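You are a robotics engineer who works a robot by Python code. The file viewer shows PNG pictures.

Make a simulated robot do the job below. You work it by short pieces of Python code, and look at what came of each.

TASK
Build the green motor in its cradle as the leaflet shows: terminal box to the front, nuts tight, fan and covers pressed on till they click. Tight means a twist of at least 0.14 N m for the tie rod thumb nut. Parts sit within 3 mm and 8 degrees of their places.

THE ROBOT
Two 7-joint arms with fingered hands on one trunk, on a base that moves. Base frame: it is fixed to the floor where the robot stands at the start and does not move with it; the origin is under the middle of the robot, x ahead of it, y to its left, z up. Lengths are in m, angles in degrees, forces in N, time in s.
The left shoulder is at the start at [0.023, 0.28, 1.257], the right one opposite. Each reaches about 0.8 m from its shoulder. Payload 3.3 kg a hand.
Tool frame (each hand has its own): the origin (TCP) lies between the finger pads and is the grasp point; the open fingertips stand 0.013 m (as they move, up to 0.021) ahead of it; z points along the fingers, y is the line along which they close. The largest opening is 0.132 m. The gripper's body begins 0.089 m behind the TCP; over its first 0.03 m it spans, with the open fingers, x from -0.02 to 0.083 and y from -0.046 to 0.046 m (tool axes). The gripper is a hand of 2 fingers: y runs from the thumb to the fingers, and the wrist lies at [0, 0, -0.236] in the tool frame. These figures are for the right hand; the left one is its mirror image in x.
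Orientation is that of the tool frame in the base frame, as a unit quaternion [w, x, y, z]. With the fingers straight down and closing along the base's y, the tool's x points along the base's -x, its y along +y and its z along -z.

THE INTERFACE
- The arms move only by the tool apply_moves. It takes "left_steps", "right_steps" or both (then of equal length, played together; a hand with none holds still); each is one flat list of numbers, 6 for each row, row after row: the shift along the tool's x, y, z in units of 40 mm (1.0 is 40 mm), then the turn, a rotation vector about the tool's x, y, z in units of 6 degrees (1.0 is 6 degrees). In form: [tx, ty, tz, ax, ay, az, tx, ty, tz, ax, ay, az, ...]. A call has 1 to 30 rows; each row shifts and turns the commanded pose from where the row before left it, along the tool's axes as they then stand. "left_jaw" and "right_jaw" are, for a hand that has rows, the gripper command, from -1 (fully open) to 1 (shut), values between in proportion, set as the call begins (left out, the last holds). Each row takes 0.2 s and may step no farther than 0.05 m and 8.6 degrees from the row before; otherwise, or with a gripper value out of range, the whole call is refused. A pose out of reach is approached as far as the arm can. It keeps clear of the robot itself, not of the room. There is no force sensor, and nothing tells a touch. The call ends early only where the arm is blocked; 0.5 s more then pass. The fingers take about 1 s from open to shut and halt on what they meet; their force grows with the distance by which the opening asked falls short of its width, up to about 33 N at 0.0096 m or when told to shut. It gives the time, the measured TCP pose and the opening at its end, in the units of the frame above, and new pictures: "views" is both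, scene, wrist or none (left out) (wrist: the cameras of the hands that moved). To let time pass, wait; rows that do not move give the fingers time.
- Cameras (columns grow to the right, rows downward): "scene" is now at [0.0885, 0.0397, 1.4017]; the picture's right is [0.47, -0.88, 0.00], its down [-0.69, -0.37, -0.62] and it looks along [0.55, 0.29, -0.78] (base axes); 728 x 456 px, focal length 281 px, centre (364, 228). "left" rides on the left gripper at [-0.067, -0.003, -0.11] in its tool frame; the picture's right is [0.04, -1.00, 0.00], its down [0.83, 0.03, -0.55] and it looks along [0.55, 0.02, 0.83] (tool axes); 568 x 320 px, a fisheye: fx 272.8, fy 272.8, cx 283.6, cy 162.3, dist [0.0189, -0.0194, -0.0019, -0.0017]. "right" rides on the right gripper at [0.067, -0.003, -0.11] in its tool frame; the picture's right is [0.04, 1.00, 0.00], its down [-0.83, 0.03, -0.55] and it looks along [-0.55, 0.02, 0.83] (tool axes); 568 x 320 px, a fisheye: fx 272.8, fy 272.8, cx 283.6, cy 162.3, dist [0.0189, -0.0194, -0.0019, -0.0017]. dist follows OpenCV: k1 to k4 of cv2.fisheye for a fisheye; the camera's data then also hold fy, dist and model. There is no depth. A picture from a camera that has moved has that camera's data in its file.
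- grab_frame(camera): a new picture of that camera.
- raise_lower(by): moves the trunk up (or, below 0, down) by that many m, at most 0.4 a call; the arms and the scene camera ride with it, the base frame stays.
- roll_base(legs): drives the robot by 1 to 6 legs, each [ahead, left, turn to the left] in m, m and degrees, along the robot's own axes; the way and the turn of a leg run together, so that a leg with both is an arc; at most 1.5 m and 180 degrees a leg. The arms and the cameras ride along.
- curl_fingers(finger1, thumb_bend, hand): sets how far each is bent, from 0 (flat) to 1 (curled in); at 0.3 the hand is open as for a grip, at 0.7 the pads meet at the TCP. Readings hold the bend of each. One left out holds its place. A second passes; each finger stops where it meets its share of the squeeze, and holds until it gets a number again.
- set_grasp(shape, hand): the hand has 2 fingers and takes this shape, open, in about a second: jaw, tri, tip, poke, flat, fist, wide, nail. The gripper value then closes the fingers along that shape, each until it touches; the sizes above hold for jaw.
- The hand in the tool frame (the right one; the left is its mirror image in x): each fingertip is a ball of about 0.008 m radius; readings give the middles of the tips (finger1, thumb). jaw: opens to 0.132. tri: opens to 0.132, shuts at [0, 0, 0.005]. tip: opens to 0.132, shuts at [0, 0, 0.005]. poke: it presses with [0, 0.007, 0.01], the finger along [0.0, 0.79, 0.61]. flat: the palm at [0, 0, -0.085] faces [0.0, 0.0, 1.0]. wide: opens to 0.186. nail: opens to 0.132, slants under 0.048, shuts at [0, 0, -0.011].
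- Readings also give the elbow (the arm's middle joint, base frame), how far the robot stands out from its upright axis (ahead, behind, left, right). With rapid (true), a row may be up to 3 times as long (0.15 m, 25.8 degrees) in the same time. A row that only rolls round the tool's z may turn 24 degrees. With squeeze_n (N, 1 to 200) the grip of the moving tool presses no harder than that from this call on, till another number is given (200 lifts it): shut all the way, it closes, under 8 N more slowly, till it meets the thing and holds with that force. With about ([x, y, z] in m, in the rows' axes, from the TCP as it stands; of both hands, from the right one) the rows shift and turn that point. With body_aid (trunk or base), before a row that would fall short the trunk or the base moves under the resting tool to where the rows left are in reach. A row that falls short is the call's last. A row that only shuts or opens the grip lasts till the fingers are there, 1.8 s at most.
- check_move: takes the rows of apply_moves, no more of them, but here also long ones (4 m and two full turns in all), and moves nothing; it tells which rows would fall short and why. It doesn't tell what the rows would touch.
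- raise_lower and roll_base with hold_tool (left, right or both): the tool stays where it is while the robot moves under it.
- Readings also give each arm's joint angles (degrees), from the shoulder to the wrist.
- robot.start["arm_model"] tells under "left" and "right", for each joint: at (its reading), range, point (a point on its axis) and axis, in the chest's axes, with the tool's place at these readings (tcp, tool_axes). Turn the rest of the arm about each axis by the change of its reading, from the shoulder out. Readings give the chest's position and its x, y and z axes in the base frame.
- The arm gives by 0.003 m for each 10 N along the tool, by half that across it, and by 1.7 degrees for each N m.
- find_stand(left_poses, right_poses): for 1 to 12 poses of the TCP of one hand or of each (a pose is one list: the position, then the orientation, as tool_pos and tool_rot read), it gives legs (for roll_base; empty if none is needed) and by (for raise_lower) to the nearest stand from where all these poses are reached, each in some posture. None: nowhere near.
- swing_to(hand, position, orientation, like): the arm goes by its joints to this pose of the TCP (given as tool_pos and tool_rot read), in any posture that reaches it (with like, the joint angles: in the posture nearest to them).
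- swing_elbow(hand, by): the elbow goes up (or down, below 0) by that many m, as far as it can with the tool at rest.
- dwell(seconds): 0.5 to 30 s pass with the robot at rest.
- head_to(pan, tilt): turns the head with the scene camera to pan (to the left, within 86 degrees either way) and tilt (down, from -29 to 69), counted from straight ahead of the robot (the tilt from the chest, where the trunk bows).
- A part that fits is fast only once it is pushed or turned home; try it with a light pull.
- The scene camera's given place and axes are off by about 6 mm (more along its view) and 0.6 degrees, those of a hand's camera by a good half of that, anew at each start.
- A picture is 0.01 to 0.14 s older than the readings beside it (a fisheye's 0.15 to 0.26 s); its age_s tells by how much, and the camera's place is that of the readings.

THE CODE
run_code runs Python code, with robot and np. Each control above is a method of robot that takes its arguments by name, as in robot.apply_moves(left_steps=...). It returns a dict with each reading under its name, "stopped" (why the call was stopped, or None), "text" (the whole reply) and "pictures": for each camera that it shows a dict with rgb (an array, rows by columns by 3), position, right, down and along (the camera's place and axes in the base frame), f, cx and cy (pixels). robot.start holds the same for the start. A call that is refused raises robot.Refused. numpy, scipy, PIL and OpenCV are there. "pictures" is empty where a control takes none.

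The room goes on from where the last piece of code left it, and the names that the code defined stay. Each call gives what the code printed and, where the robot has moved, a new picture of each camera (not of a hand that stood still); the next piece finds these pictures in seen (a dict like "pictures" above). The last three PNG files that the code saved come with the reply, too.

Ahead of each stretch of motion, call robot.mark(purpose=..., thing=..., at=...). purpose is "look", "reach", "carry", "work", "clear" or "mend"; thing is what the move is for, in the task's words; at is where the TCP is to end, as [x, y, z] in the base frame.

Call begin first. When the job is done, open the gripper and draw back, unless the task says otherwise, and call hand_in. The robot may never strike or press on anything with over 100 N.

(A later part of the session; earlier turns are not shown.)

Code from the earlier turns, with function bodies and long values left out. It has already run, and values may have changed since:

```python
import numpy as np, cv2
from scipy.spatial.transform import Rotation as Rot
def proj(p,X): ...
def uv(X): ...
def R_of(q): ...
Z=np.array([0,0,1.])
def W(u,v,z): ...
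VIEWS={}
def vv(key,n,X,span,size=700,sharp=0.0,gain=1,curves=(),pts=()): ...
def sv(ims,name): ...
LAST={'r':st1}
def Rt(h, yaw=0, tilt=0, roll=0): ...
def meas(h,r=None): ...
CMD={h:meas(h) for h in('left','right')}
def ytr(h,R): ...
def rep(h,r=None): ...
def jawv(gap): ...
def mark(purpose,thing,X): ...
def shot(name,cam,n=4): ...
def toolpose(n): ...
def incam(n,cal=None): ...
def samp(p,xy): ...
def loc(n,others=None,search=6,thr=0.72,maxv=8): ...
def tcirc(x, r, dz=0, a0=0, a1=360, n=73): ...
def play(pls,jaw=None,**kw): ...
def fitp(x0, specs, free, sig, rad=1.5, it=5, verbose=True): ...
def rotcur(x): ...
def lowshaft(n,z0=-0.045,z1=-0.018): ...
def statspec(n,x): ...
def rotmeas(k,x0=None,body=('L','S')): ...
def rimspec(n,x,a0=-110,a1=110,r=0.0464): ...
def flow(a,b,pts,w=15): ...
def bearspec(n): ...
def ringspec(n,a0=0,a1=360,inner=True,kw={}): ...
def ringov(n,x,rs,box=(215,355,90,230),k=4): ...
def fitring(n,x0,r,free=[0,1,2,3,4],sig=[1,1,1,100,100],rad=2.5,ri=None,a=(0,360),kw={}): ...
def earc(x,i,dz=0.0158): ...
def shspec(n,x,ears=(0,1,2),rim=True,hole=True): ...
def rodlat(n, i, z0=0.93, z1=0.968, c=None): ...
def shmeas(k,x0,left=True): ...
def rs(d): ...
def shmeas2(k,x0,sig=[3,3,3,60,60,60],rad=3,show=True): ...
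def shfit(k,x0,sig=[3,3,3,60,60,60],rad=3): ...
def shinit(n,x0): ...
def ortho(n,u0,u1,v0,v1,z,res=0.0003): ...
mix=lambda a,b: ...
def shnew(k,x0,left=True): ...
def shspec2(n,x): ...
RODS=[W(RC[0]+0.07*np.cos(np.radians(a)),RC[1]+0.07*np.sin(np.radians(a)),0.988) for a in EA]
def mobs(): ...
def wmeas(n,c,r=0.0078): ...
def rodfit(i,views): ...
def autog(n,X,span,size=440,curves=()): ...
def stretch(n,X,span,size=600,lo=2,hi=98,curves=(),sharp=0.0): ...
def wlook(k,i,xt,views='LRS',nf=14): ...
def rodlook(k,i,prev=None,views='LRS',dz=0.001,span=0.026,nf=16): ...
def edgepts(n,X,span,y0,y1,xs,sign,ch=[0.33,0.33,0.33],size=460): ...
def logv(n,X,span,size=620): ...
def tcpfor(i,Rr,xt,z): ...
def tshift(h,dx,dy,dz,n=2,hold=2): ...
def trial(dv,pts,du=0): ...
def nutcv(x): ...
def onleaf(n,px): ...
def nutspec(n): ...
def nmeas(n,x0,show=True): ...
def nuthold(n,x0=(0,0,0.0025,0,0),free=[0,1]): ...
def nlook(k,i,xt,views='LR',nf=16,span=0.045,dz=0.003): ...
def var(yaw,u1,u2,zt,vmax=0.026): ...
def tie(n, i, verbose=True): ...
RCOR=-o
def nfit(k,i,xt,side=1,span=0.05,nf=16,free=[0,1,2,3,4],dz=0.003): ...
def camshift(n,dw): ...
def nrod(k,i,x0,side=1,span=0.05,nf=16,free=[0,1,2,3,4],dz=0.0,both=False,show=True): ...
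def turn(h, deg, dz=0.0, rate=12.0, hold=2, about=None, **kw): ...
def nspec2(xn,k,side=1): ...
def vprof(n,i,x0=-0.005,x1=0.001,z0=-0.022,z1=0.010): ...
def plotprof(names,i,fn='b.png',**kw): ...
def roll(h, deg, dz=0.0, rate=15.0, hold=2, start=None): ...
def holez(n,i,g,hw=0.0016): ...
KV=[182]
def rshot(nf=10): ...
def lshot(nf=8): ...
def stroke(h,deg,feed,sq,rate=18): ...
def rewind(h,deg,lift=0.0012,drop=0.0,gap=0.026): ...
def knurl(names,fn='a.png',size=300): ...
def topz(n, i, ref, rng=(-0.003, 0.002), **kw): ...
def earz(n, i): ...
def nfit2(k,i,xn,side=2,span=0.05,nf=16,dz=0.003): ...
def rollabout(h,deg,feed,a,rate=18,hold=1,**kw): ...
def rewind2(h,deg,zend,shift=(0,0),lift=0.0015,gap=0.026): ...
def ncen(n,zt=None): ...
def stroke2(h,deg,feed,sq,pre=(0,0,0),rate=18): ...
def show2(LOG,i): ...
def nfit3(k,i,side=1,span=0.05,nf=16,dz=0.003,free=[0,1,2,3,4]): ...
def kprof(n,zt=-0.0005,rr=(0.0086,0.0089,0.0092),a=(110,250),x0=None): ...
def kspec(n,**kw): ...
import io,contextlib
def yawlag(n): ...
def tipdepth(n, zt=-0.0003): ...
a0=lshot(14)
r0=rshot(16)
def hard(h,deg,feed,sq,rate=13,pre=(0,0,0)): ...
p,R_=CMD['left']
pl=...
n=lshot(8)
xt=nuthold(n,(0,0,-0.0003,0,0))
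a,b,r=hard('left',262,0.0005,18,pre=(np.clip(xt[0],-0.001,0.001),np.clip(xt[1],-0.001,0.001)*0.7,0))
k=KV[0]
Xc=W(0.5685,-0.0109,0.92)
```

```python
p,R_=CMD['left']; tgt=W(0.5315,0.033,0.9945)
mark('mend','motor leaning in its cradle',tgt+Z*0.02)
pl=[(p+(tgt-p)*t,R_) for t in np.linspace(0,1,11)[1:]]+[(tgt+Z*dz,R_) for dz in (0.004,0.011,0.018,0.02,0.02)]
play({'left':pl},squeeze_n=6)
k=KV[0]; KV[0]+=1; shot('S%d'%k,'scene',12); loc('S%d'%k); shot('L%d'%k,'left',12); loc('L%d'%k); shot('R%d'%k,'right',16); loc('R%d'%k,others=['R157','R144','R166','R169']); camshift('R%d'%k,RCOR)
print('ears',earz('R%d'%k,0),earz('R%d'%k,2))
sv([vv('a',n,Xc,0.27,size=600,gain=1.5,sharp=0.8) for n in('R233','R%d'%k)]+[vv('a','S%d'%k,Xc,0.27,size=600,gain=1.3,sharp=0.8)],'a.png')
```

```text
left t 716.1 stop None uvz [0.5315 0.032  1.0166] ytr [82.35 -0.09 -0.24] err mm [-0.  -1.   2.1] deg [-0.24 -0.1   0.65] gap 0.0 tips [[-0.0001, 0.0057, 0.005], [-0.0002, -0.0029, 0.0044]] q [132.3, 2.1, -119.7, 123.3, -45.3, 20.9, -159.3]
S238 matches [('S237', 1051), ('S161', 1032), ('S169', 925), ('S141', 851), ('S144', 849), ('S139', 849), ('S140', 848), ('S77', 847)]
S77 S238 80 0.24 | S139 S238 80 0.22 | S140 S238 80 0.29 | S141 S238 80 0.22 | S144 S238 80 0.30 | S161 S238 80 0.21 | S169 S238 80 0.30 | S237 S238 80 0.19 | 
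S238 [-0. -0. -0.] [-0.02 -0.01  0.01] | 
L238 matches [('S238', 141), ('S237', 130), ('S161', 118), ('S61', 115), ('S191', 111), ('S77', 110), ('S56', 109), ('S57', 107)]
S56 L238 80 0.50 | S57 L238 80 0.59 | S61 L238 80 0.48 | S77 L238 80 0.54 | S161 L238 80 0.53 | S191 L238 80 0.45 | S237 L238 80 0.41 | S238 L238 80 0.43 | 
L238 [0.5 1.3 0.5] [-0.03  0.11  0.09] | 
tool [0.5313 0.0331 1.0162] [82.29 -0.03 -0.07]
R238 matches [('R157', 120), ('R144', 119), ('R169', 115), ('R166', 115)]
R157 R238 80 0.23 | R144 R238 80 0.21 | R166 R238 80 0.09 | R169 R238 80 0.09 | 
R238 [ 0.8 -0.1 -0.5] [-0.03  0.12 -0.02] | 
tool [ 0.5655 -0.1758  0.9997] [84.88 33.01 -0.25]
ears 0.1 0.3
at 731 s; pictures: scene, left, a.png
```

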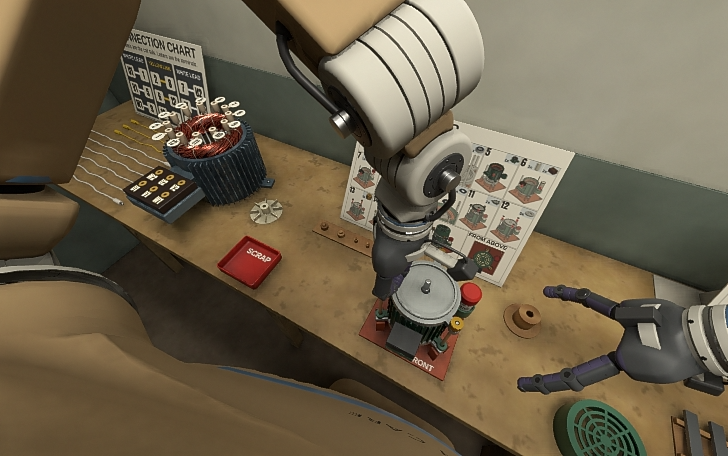

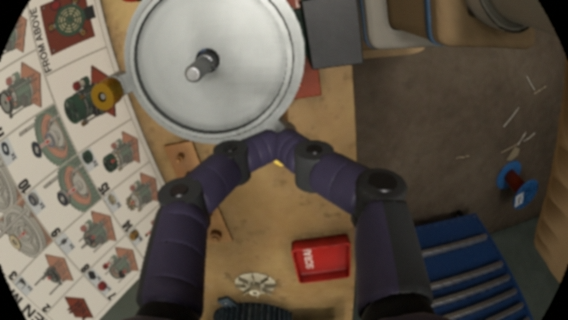

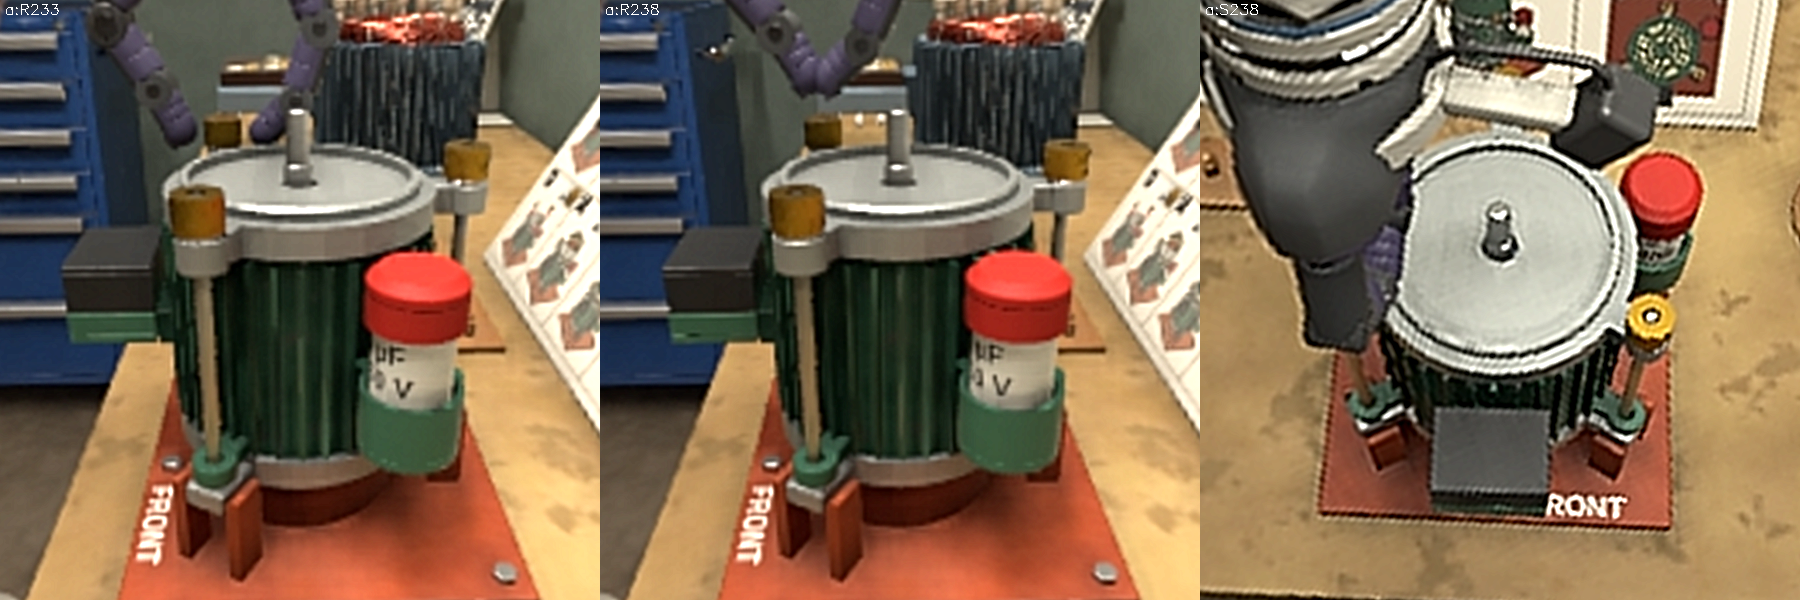

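```python
def tipd(n,top):
    # top: rough centre of the nut's top face in the tool frame; gives tip height over the face (mm), side offset, and the face's centre
    c_=incam(n); zt=top[2]
    with contextlib.redirect_stdout(io.StringIO()):
        x=np.r_[top[0],top[1],zt,0,0,0]; ch={'ch':(1,0,-1)}
        sp=[(c_,lambda x:tcirc(x,0.0091,0,-50,50,36),ch),(c_,lambda x:tcirc(x,0.0033,0,0,360,30),ch)]
        x=fitp(x,sp,[0,1],[3,3],rad=3,verbose=False); x=fitp(x,sp,[0,1],[3,3],rad=1.5,verbose=False)
    g=np.arange(-0.0036,0.00361,0.0001); X_,Y_=np.meshgrid(g,g); Pp=np.stack([x[0]+X_,x[1]+Y_,np.full(X_.shape,zt)],-1); I=samp(c_,proj(c_,Pp.reshape(-1,3)).reshape(len(g),len(g),2)); b=I[...,2]; m=X_**2+Y_**2<0.0033**2
    lo,hi=np.percentile(b[m],[15,97]); w=np.clip((b-lo)/(hi-lo)-0.35,0,0.4)*m; cx,cy=(X_*w).sum()/w.sum(),(Y_*w).sum()/w.sum(); d=x[:3]-c_['position']
    return round(float(cx/(d[0]/d[2])*1e3),2),round(float(cy*1e3),2),np.round(x[:2]*1e3,2)
p,R_=CMD['left']; tg=W(0.5328,0.0500,0.9935)
mark('reach','third thumb nut',W(0.5328,0.05,0.988))
Rb=Rt('left',85,0)
play({'left':[(p+(tg-p)*np.array([0.35,0.35,0.0]),Rb),(p+(tg-p)*np.array([0.8,0.8,0.05]),Rb),(p+(tg-p)*np.array([1,1,0.2]),Rb),(p+(tg-p)*np.array([1,1,0.55]),Rb),(p+(tg-p)*np.array([1,1,0.9]),Rb),(tg,Rb),(tg,Rb)]},{'left':jawv(0.027)},squeeze_n=12)
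n=lshot(16); loc(n); r=rshot(14); KV[0]+=1; tp,tR=toolpose(n)
top=tR.inv().apply(np.r_[RODS[1][:2],0.9883]-tp); print(np.round(top*1e3,1),tipd(n,top),'before',tipd('L233',[0,0,-0.0003]))
sv([np.vstack([np.hstack([stretch(m,RODS[1],0.03,450,1,99.8,sharp=1.0) for m in(n,)]+[knurl(['L233'],size=450)]),np.hstack([stretch(m,RODS[1]-Z*0.004,0.04,450,1,99.5,sharp=0.8) for m in(r,'R233')])])],'a.png')
```

```text
left t 732.9 stop None uvz [0.5331 0.049  0.9943] ytr [84.3  -0.01 -0.16] err mm [ 0.3 -1.   0.8] deg [-0.16 -0.01  0.7 ] gap 0.0261 tips [[0.0, 0.0214, 0.006], [0.001, -0.0227, 0.0055]] q [130.0, 3.2, -123.4, 125.1, -44.1, 16.5, -158.8]
L239 matches [('S238', 158), ('S237', 154), ('S57', 135), ('S191', 133), ('S55', 123), ('S161', 122), ('S61', 119), ('S56', 118)]
S55 L239 80 0.51 | S56 L239 80 0.44 | S57 L239 80 0.58 | S61 L239 80 0.43 | S161 L239 80 0.44 | S191 L239 80 0.42 | S237 L239 80 0.46 | S238 L239 80 0.48 | 
L239 [ 0.   1.6 -0.2] [-0.03  0.04  0.07] | 
tool [0.5332 0.0505 0.9956] [84.24  0.04 -0.04]
[-0.6 -0.7  7.3] (-0.25, -0.14, array([ 0.75, -0.82])) before (-0.73, -0.07, array([ 0.85, -0.06]))
at 733 s; pictures: scene, left, a.png
```

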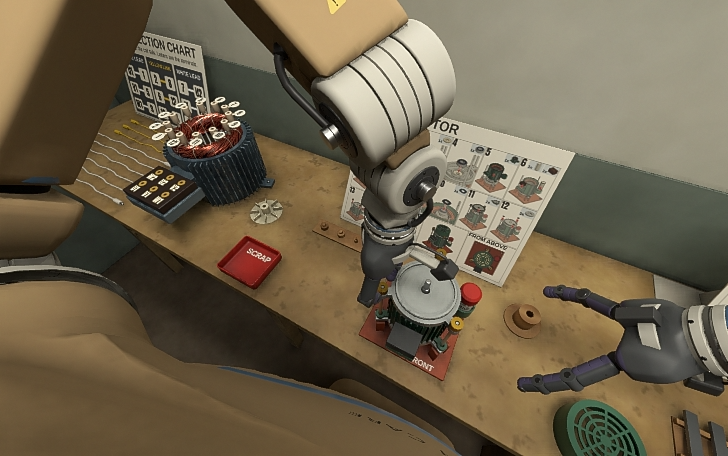

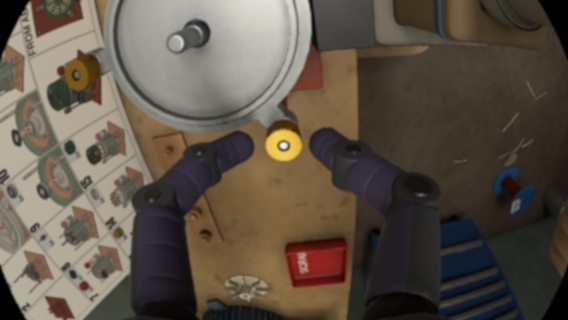

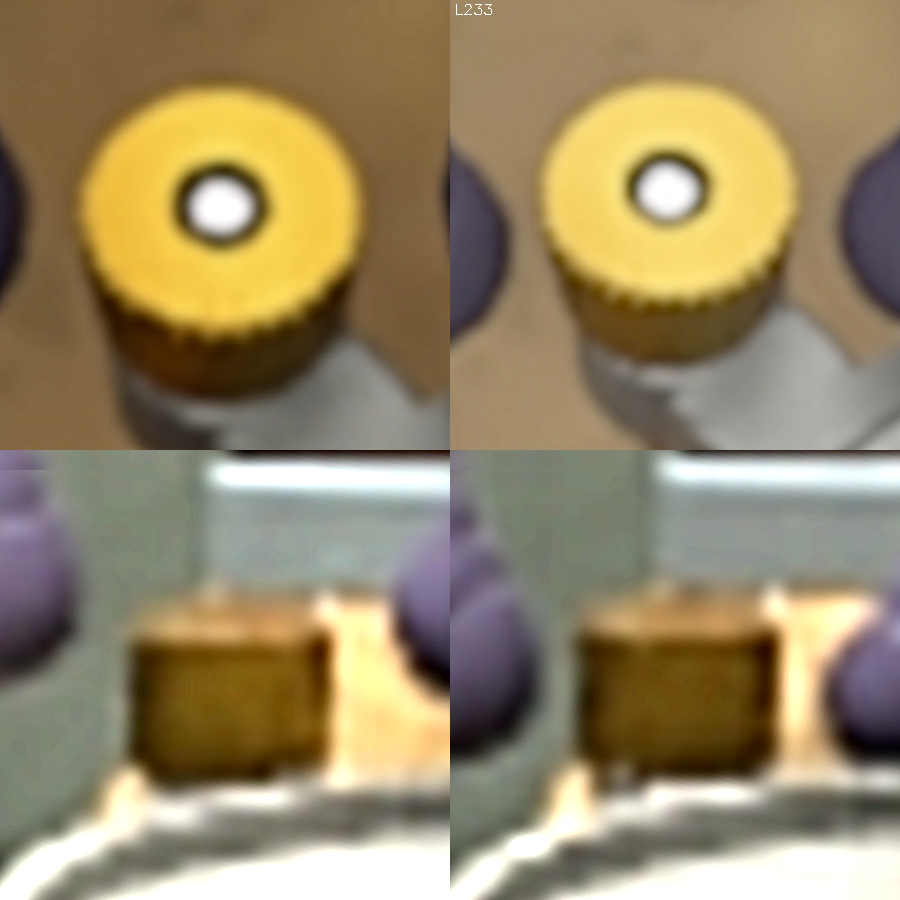

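```python
NTOP=0.9883
def seen_nut(zt=None,nf=10):
    n=lshot(nf); KV[0]+=1
    if zt is None: zt=LAST['r']['left_tool_pos'][2]+0.0005-NTOP
    t=tipd(n,[0,0,zt]); return n,t
def centre(zt=-0.0003,tol=(0.7,1.0),tries=2):
    for k_ in range(tries+1):
        n,t=seen_nut(zt); e=t[2]; print(n,'centre',e,'tip',t[0])
        if (abs(e[0])<=tol[0] and abs(e[1])<=tol[1]) or k_==tries: return e*1e-3
        with contextlib.redirect_stdout(io.StringIO()): tshift('left',e[0]*0.00085,e[1]*0.00085,0,n=1,hold=2)
def twist(steps,sq,a,feed=0.0,gap=0.025):
    h='left'; S=[0]*6*3
    for s in steps: S+=[0,0,0,0,0,s/6]
    a=np.array([a[0],a[1],0.0]); deg=sum(steps)
    r1=robot.apply_moves(left_steps=[float(x) for x in S],left_jaw=1.0,squeeze_n=sq,about=[float(x) for x in a])
    r2=robot.apply_moves(left_steps=[0.0]*12,left_jaw=jawv(gap),squeeze_n=12)
    p,R_=CMD[h]; R2=R_*Rot.from_euler('z',deg,degrees=True); CMD[h]=(p+R_.apply(a)-R2.apply(a),R2)
    LAST['r']=r1; rep(h); LAST['r']=r2
    if r1['stopped']: print('STOPPED',r1['stopped'])
    return r1
def back(deg,z,lift=0.0,shift=(0,0)):
    p,R_=CMD['left']; D=R_.apply([shift[0],shift[1],0]); D[2]=0; q=p+D
    pl=roll('left',-deg,0,rate=22.8,hold=0,start=(np.r_[q[:2],max(p[2],z)+lift],R_)); e=pl[-1]
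    dz=e[0][2]-z; n_=int(np.ceil(dz/0.003)) if dz>1e-5 else 0
    if n_: pl[-1]=(e[0]-Z*dz/(n_+1),e[1]); pl+=[(e[0]-Z*dz*(j+2)/(n_+1),e[1]) for j in range(n_)]
    play({'left':pl+[pl[-1]]})
mark('work','third thumb nut',W(0.5328,0.05,0.988))
back(80,0.9872,shift=(0.0005,-0.0005))
e=centre()
if abs(e[0])<0.0009 and abs(e[1])<0.0013:
    twist([9,19,22,21,9],10,e); n,t=seen_nut(-0.0003,16); r=rshot(8); print(n,t,'ears',earz(r,0),earz(r,2))
    sv([knurl(['L233',n],size=450),stretch(r,RODS[1]-Z*0.004,0.04,450,1,99.5,sharp=0.8)],'a.png')
```

```text
left t 734.8 stop None uvz [0.5323 0.0488 0.9877] ytr [164.32  -0.     0.11] err mm [-0.1 -1.7  0.5] deg [ 0.11 -0.    0.68] gap 0.0262 tips [[0.0, 0.0214, 0.006], [0.001, -0.0227, 0.0055]] q [125.3, 4.9, -119.7, 124.7, -50.0, 14.8, -79.9]
L240 centre [-0.58  1.04] tip 0.37
L241 centre [-0.09 -0.32] tip 0.34
left t 745.2 stop None uvz [0.536  0.06   0.9891] ytr [84.46  0.56 -0.12] err mm [2.6 9.  1.9] deg [-0.13  0.56  0.54] gap 0.001 tips [[-0.0007, 0.004, 0.0031], [-0.0001, -0.0047, 0.002]] q [129.5, 3.5, -124.3, 125.1, -44.7, 16.0, -159.8]
L242 (-0.37, -0.06, array([-1.22, -1.32])) ears 0.0 -0.3
at 747 s; pictures: scene, left, a.png
```

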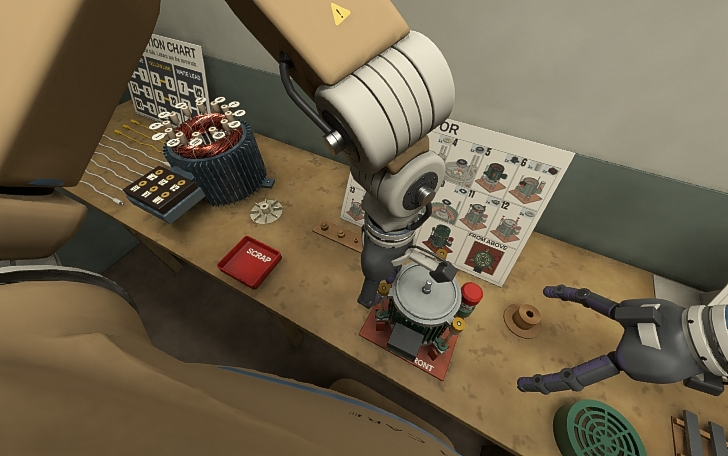

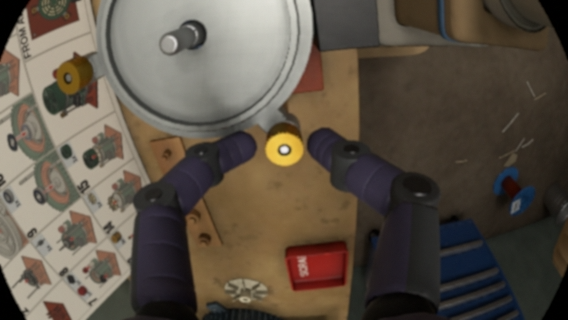

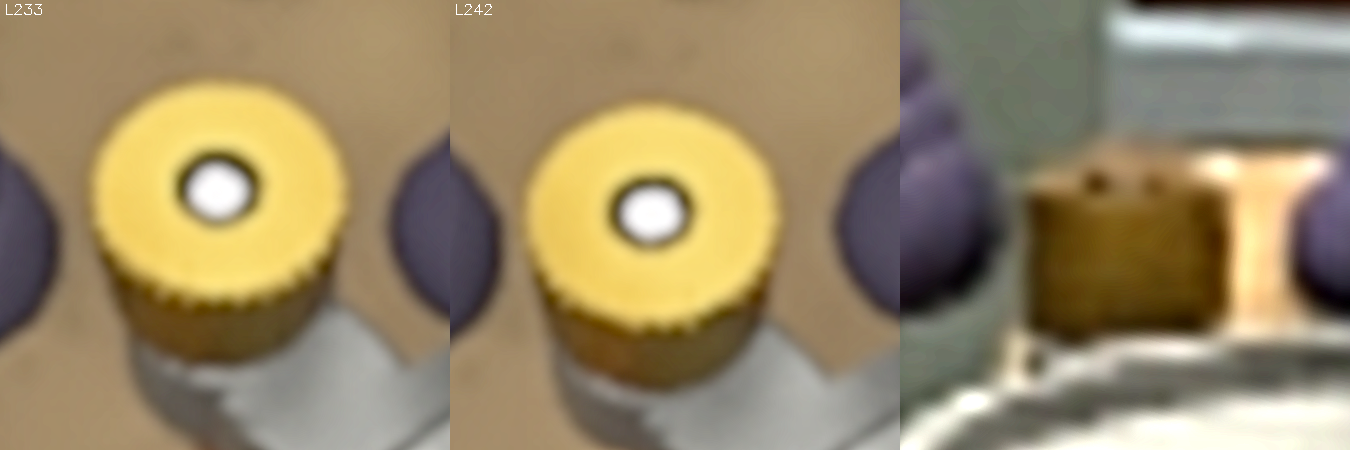

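```python
def nip(sq=30,deg=24,zt=-0.0003):
    e=centre(zt,tol=(0.6,1.2))
    if abs(e[0])>0.0009 or abs(e[1])>0.0016: print('not centred'); return None
    before=meas('left'); r1=twist([deg],sq,e); d=R_of(r1['left_tool_rot']).inv().apply(np.array(r1['left_tool_pos'])-before[0])
    print('walk in tool mm',np.round(d*1e3,1),'gap',r1['left_finger_gap']); return d,r1
back(72,0.9872,shift=(-0.0006,-0.0008))
o=nip(28)
n,t=seen_nut(-0.0003,12); r=rshot(8); print(n,t,'ears',earz(r,0),earz(r,2))
sv([knurl(['L%d'%(KV[0]-2),n],size=450),vv('a',r,Xc,0.27,size=450,gain=1.5,sharp=0.8)],'a.png')
```

```text
left t 747.9 stop None uvz [0.5329 0.0481 0.9868] ytr [156.52  -0.01   0.11] err mm [ 0.4 -2.4 -0.4] deg [ 0.11 -0.01  0.48] gap 0.0253 tips [[-0.0003, 0.0199, 0.0053], [0.0003, -0.0213, 0.0044]] q [125.2, 5.0, -119.5, 124.7, -50.1, 14.7, -87.7]
L243 centre [-0.78 -0.35] tip 0.26
L244 centre [-0.56 -0.58] tip -0.05
left t 753.5 stop None uvz [0.5333 0.0486 0.9908] ytr [132.82   0.     0.  ] err mm [-0.  -1.4  3.6] deg [-0.   -0.    0.18] gap 0.0042 tips [[-0.0001, 0.0095, 0.0056], [-0.0003, -0.0102, 0.004]] q [127.4, 4.2, -121.4, 124.7, -47.3, 15.8, -111.1]
walk in tool mm [ 0.4  0.3 -2.6] gap 0.0042
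L245 (0.25, 0.22, array([-1.33, -1.04])) ears 0.1 -0.3
at 755 s; pictures: scene, left, a.png
```

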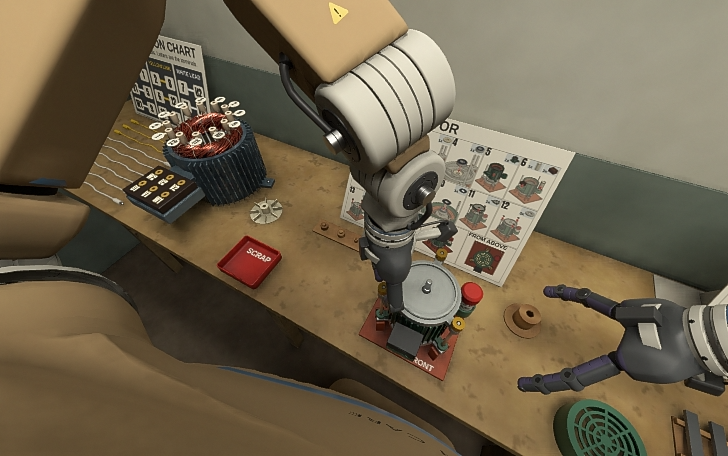

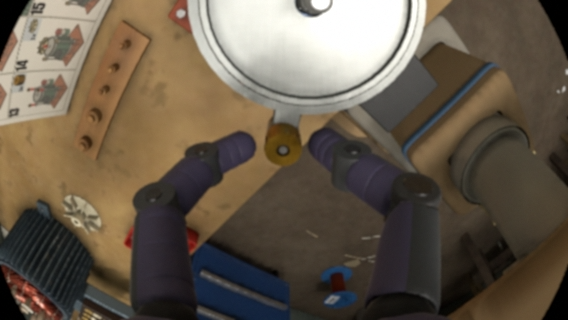

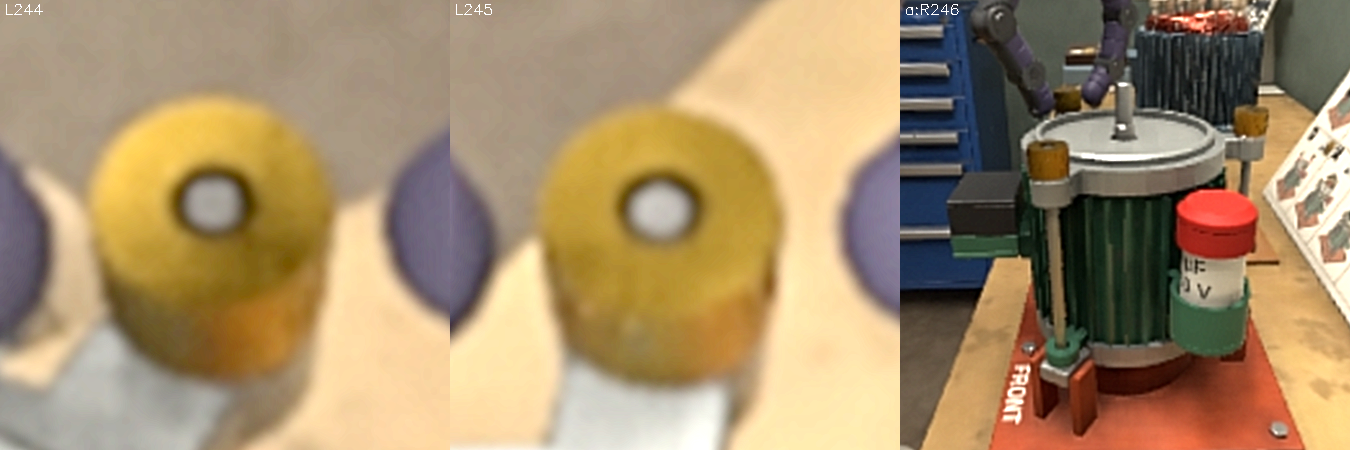

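```python
import inspect
KV[0]=247
n,t=seen_nut(); print(n,t)
from PIL import Image
r=robot.grab_frame(camera='left'); Image.fromarray(r['pictures']['left']['rgb']).resize((1136,640),Image.LANCZOS).save('l.png')
r=robot.grab_frame(camera='right'); Image.fromarray(r['pictures']['right']['rgb']).resize((1136,640),Image.LANCZOS).save('r.png')
r=robot.grab_frame(camera='scene'); Image.fromarray(r['pictures']['scene']['rgb']).resize((1456,912),Image.LANCZOS).save('s.png')
print(r['text'])
```

```text
L247 (-0.51, -0.44, array([-0.17, -0.36]))
taken
at 755 s; pictures: l.png, r.png, s.png
```

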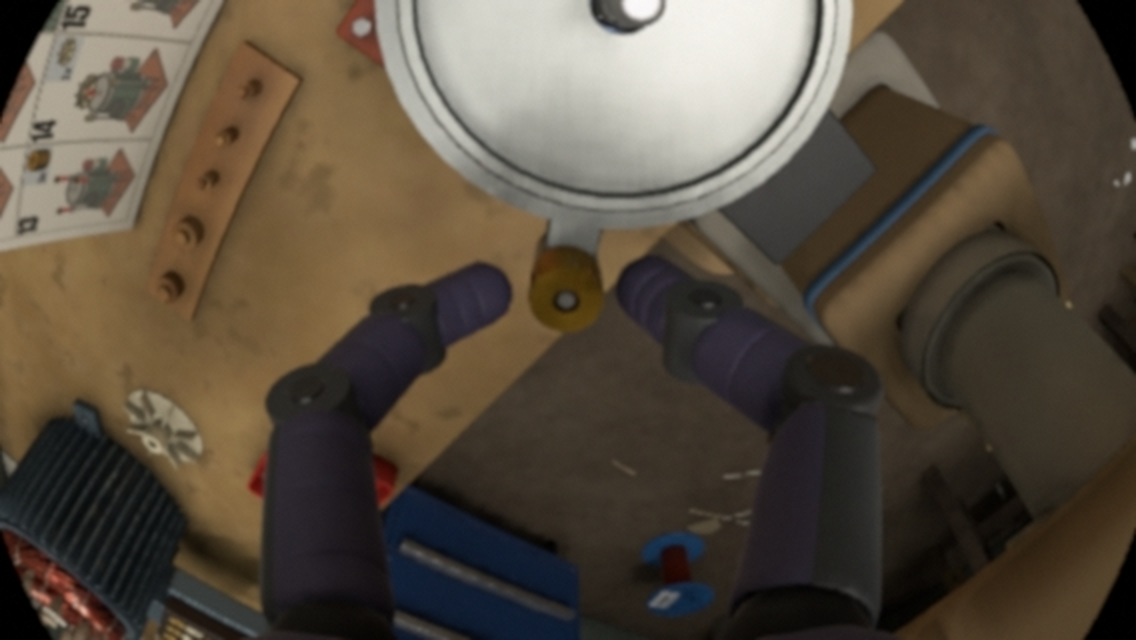

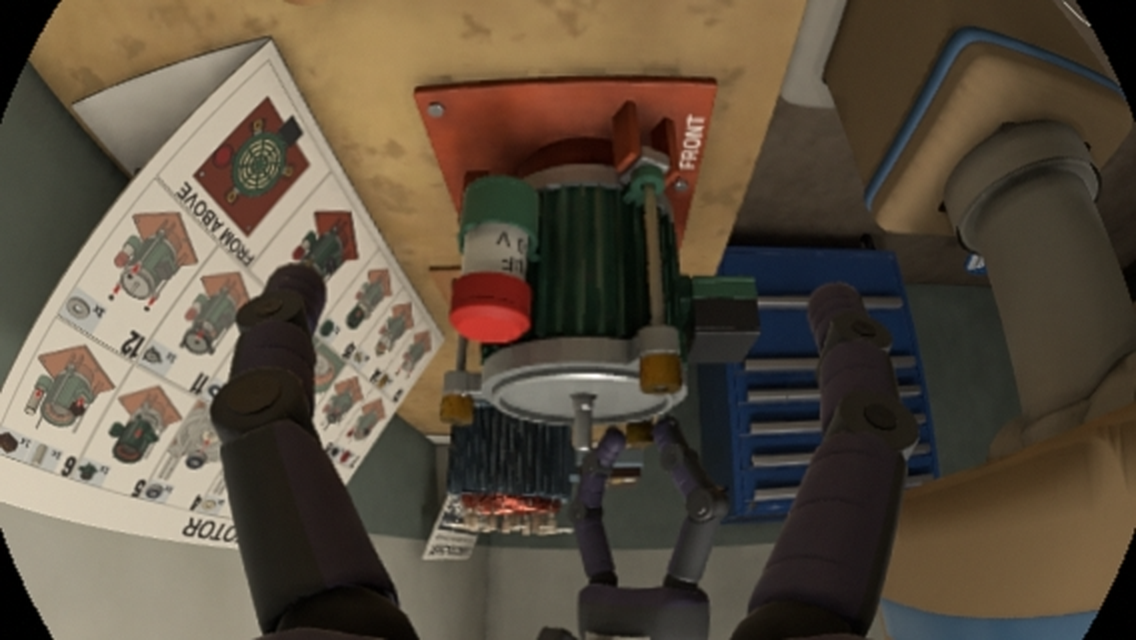

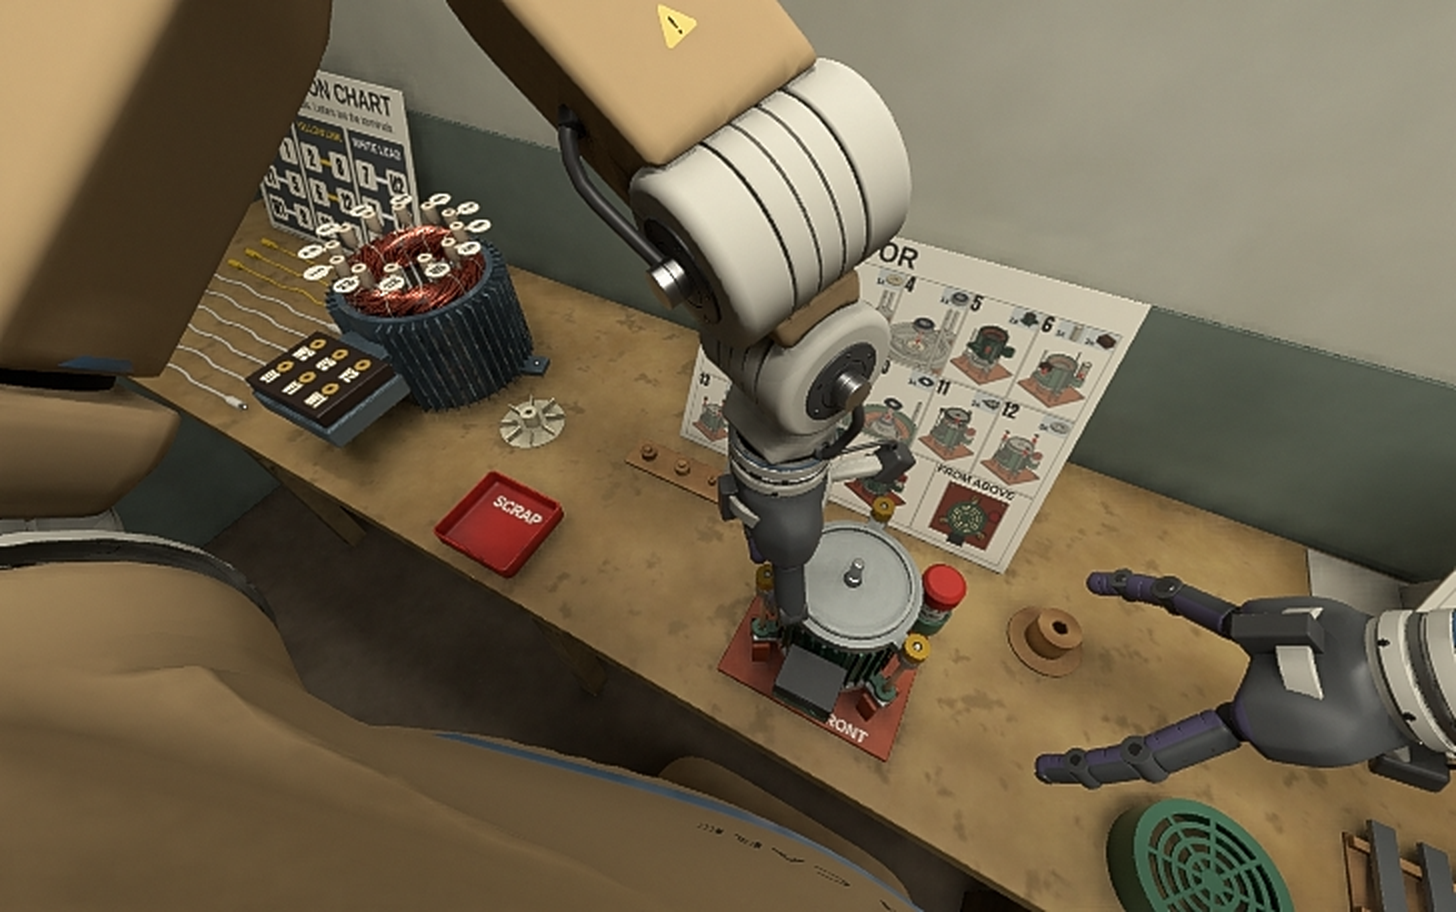

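```python
def lagz(r,h='left'):
    return np.round((CMD[h][1].inv()*R_of(r[h+'_tool_rot'])).as_rotvec(degrees=True),2)
print('before',lagz(LAST['r']),LAST['r']['left_joints'] if 'left_joints' in LAST['r'] else [k for k in LAST['r']])
mark('work','tie rod thumb nut',CMD['left'][0])
res=nip(28,24)
if res:
    d,r1=res; print('closed lag',lagz(r1),'open lag',lagz(LAST['r']))
    n,t=seen_nut(); print(n,t)
```

```text
before [-0.08  0.14  0.65] ['stopped', 'text', 't', 'left_tool_pos', 'left_tool_rot', 'left_finger_gap', 'left_shape', 'left_bend', 'left_fingertips', 'left_joint angles', 'left_elbow', 'right_tool_pos', 'right_tool_rot', 'right_finger_gap', 'right_shape', 'right_bend', 'right_fingertips', 'right_joint angles', 'right_elbow', "left joints allow a turn about the tool's z of", 'trunk travel left (down, up)', 'robot x, y, heading', 'stands out', 'chest position', 'chest axes', 'head pan, tilt', 'pictures']
L248 centre [-1.29 -1.15] tip 0.17
L249 centre [-0.16  0.75] tip 0.36
left t 757.2 stop None uvz [0.5373 0.0431 0.9905] ytr [108.21  -0.5   -0.28] err mm [ 4.  -5.7  3.3] deg [-0.27 -0.5   0.79] gap 0.0032 tips [[0.0002, 0.0038, 0.0006], [0.0002, -0.0039, 0.0021]] q [128.2, 3.7, -122.1, 124.3, -46.1, 15.5, -135.6]
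walk in tool mm [-4.7  2.5 -2.7] gap 0.0032
closed lag [-0.27 -0.5   0.79] open lag [-0.01 -0.26  0.69]
L250 (0.18, -0.13, array([ 0.83, -0.15]))
at 758 s; pictures: scene, left
```

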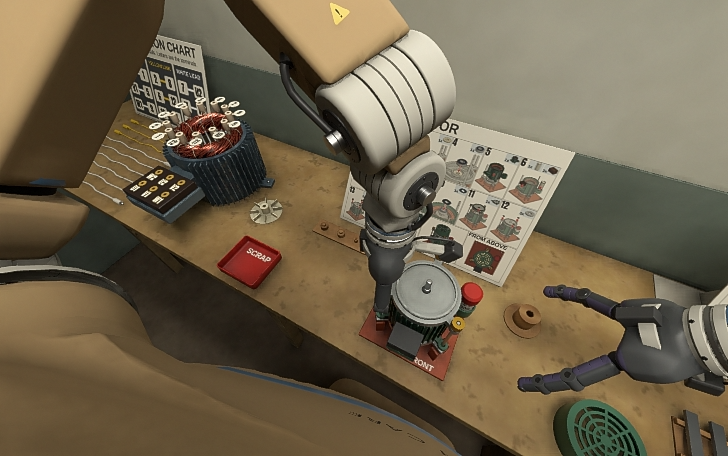

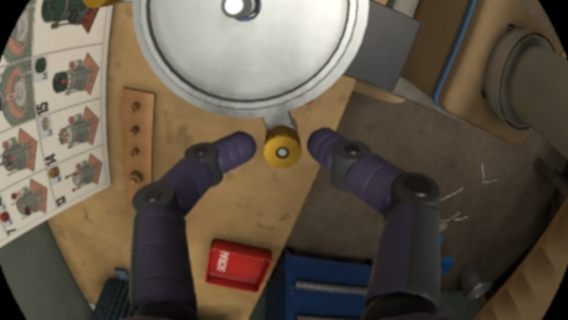

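```python
r=LAST['r']; print(r['left_fingertips'],r['left_finger_gap'],r['left_bend']); print(r1['left_fingertips'],r1['left_finger_gap'],r1['left_bend'])
names=[n for n in VIEWS if n[0]=='L' and n[1:].isdigit() and int(n[1:])>=227]
print(names)
ims=[knurl([n],size=240) for n in names[-18:]]
while len(ims)%6: ims.append(np.zeros_like(ims[0]))
Image.fromarray(np.vstack([np.hstack(ims[i:i+6]) for i in range(0,len(ims),6)])).save('a.png')
n=rshot(); KV[0]+=1; print(n,earz(n,0),earz(n,2))
```

```text
[[0.0002, 0.0211, 0.0055], [0.0002, -0.0213, 0.0034]] 0.0262 [0.63, 0.62]
[[0.0002, 0.0038, 0.0006], [0.0002, -0.0039, 0.0021]] 0.0032 [0.73, 0.72]
['L227', 'L228', 'L229', 'L230', 'L231', 'L232', 'L233', 'L234', 'L235', 'L236', 'L237', 'L238', 'L239', 'L240', 'L241', 'L242', 'L243', 'L244', 'L245', 'L247', 'L248', 'L249', 'L250']
R251 0.2 -0.4
at 758 s; pictures: a.png
```

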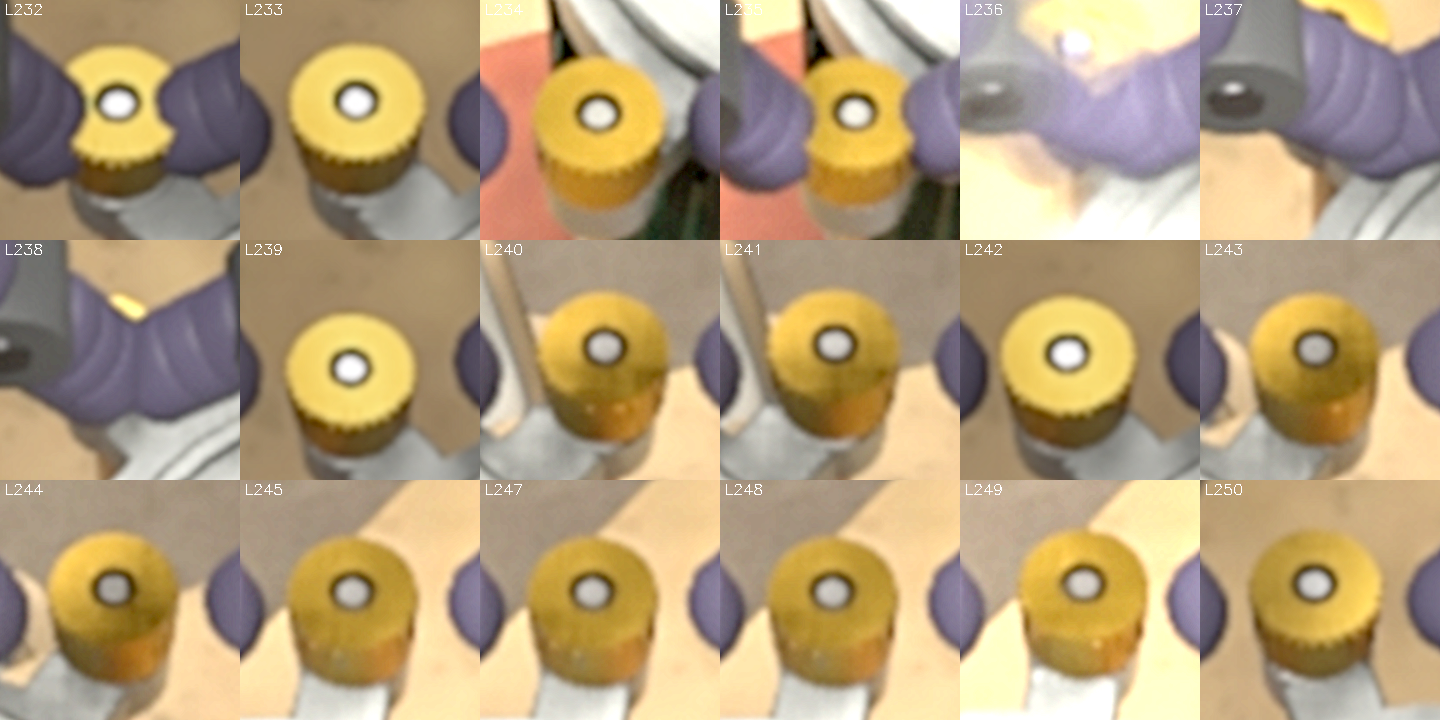

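```python
def nip2(sq,steps,zt=-0.0003,pics=True,cen=True):
    h='left'
    if cen:
        e=centre(zt,tol=(0.7,1.2),tries=1)
        if abs(e[0])>0.0011 or abs(e[1])>0.0018: print('not centred'); return None
    else: e=np.zeros(2)
    a=np.array([e[0],e[1],0.0]); before=meas(h); out=[]
    def info(tag,r):
        d=before[1].inv().apply(np.array(r['left_tool_pos'])-before[0])
        print(tag,'t',r['t'],'walk',np.round(d*1e3,1),'lag',lagz(r),'gap',r['left_finger_gap'],'tips',np.round(np.array(r['left_fingertips'])[:,1:]*1e3,1).tolist(),'q7',r['left_joint angles'][6])
    info('start',LAST['r'])
    r0=robot.apply_moves(left_steps=[0.0]*6,left_jaw=1.0,squeeze_n=sq); LAST['r']=r0; info('shut',r0)
    if pics: out.append(lshot(2)); KV[0]+=1
    if r0['left_finger_gap']>0.0045 and r0['left_fingertips'][0][1]>0.008:
        S=[]
        for s in steps: S+=[0,0,0,0,0,s/6]
        r1=robot.apply_moves(left_steps=[float(x) for x in S],about=[float(x) for x in a]); LAST['r']=r1
        p,R_=CMD[h]; R2=R_*Rot.from_euler('z',sum(steps),degrees=True); CMD[h]=(p+R_.apply(a)-R2.apply(a),R2); info('twist',r1)
        if pics: out.append(lshot(1)); KV[0]+=1
    else: print('tips too deep, no twist')
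    r2=robot.apply_moves(left_steps=[0.0]*12,left_jaw=jawv(0.025),squeeze_n=12); LAST['r']=r2; info('open',r2)
    return out
o=nip2(17,[12,12])
n,t=seen_nut(); print(n,t)
if o: Image.fromarray(knurl(o+[n],size=400)).save('a.png')
```

```text
L252 centre [-0.08 -0.24] tip 0.27
start t 758.4 walk [0. 0. 0.] lag [-0.01 -0.26  0.69] gap 0.0262 tips [[21.1, 5.5], [-21.3, 3.4]] q7 -135.3
shut t 759.7 walk [-1.2 -0.   0.4] lag [-0.12 -0.46  0.69] gap 0.0024 tips [[10.7, 7.1], [-13.1, 4.7]] q7 -135.4
tips too deep, no twist
open t 762.0 walk [ 1.5 -0.6  1.2] lag [ 0.09 -0.31  0.63] gap 0.0268 tips [[21.1, 4.8], [-20.7, 4.2]] q7 -135.3
L254 (0.18, -0.13, array([ 0.16, -0.27]))
at 762 s; pictures: scene, a.png
```

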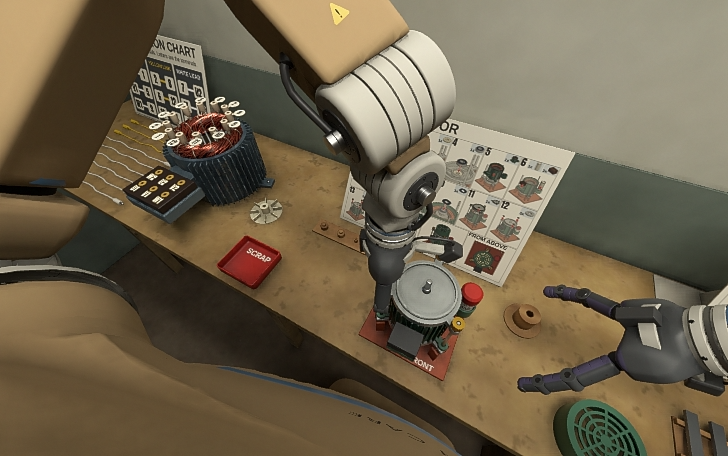

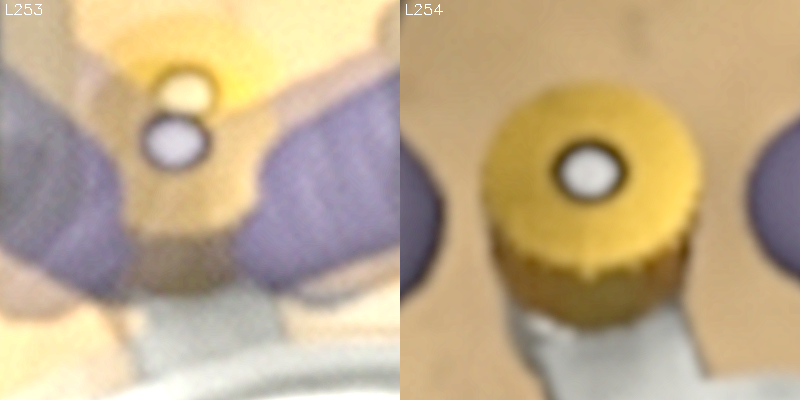

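```python
print(VIEWS['L232'].keys())
for n in [n for n in VIEWS if n[0]=='L' and n[1:].isdigit() and int(n[1:])>=200]:
    p_,R2=toolpose(n)[:2]; print(n,np.round(uv(p_),4),ytr('left',R2))
names=[n for n in VIEWS if n[0]=='L' and n[1:].isdigit() and 205<=int(n[1:])<=233]
ims=[knurl([n],size=200) for n in names]
while len(ims)%7: ims.append(np.zeros_like(ims[0]))
Image.fromarray(np.vstack([np.hstack(ims[i:i+7]) for i in range(0,len(ims),7)])).save('a.png')
```

```text
dict_keys(['position', 'right', 'down', 'along', 'f', 'cx', 'cy', 'fy', 'dist', 'model', 'age_s', 'rgb', 'sd', 'cam', 'name', 'read', 'cmd', 'fused', 'flt'])
L200 [ 0.638  -0.0089  1.0022] [74.24 -0.69 -1.93]
L201 [ 0.6383 -0.0091  0.9977] [74.24 -0.64 -1.92]
L202 [ 0.6379 -0.0094  0.9934] [74.65  0.04 -0.29]
L204 [ 0.6382 -0.0103  0.9918] [106.59   0.06  -0.03]
L205 [ 0.6381 -0.0109  0.9931] [74.72  0.01  0.36]
L206 [ 0.6378 -0.0121  0.9901] [74.45 -0.02  0.09]
L207 [ 0.6383 -0.0119  0.9893] [106.42  -0.33  -0.08]
L208 [ 0.6373 -0.0118  0.9888] [56.82  0.04  0.02]
L209 [ 0.6371 -0.0116  0.9889] [106.48  -0.25  -0.1 ]
L210 [ 0.638  -0.0123  0.9885] [56.68  0.2  -0.21]
L211 [ 0.6378 -0.0118  0.988 ] [106.74  -0.06  -0.2 ]
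L212 [0.5077 0.4836 0.8541] [-50.52   0.36  -0.02]
L213 [0.5076 0.4834 0.8344] [-50.57   0.35  -0.02]
L214 [0.5072 0.4834 0.8339] [-50.54   0.4    0.05]
L215 [0.5071 0.4839 0.8336] [-50.51   0.33   0.06]
L216 [0.5327 0.0478 1.0124] [54.64  0.06 -0.09]
L217 [0.5293 0.0508 1.0051] [54.65  0.06 -0.05]
L218 [0.5301 0.0484 1.005 ] [54.65 -0.   -0.05]
L219 [0.5309 0.0479 1.0006] [54.6   0.05 -0.2 ]
L220 [0.5313 0.0513 0.9922] [54.63  0.04 -0.11]
L221 [0.5333 0.0495 0.9914] [54.61  0.06 -0.18]
L222 [0.533  0.0501 0.9912] [84.54  0.17  0.21]
L223 [0.5339 0.0493 0.9892] [54.62  0.14  0.03]
L224 [0.5327 0.0501 0.9902] [84.87 -0.04  0.23]
L225 [0.5347 0.0497 0.989 ] [54.49  0.21 -0.09]
L226 [0.5328 0.0502 0.9889] [84.83  0.17  0.08]
L227 [0.5336 0.0476 0.9895] [54.44 -0.05  0.01]
L228 [0.5268 0.048  0.9903] [83.62  0.01 -0.79]
L229 [0.5321 0.0493 0.9887] [164.05   0.21   0.25]
L230 [0.5327 0.05   0.9875] [164.19   0.21   0.07]
L231 [0.5322 0.0495 0.9883] [164.09   0.19   0.2 ]
L232 [0.5322 0.0501 0.9874] [84.66 -0.09 -0.08]
L233 [0.5342 0.0485 0.9873] [84.49 -0.06 -0.09]
L234 [0.5337 0.0492 0.9884] [-15.76  -0.1   -0.15]
L235 [0.5332 0.051  0.9895] [-15.71  -0.09  -0.02]
L236 [0.5308 0.0434 0.9903] [82.04 -0.79 -0.1 ]
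L237 [0.5313 0.043  0.99  ] [82.14 -0.78 -0.24]
L238 [0.5313 0.0331 1.0162] [82.29 -0.03 -0.07]
L239 [0.5332 0.0505 0.9956] [84.24  0.04 -0.04]
L240 [0.5327 0.0492 0.9879] [164.3    0.05   0.04]
L241 [0.5345 0.0496 0.9878] [164.31   0.12   0.06]
L242 [0.5342 0.0499 0.9878] [84.38  0.01 -0.02]
L243 [0.5328 0.0483 0.9874] [156.33  -0.01   0.15]
L244 [0.5339 0.048  0.9882] [156.18   0.03   0.11]
L245 [0.5341 0.05   0.9886] [132.33   0.16  -0.03]
L247 [0.5341 0.05   0.9886] [132.33   0.16  -0.03]
L248 [0.5341 0.05   0.9886] [132.33   0.16  -0.03]
L249 [0.5328 0.0471 0.9877] [132.31   0.16  -0.04]
L250 [0.5348 0.0467 0.9884] [108.28  -0.25   0.  ]
L252 [0.5348 0.0467 0.9884] [108.28  -0.25   0.  ]
L253 [0.5371 0.045  0.9903] [108.37  -0.53  -0.3 ]
L254 [0.5341 0.0478 0.9879] [108.29  -0.23   0.05]
at 762 s; pictures: a.png
```

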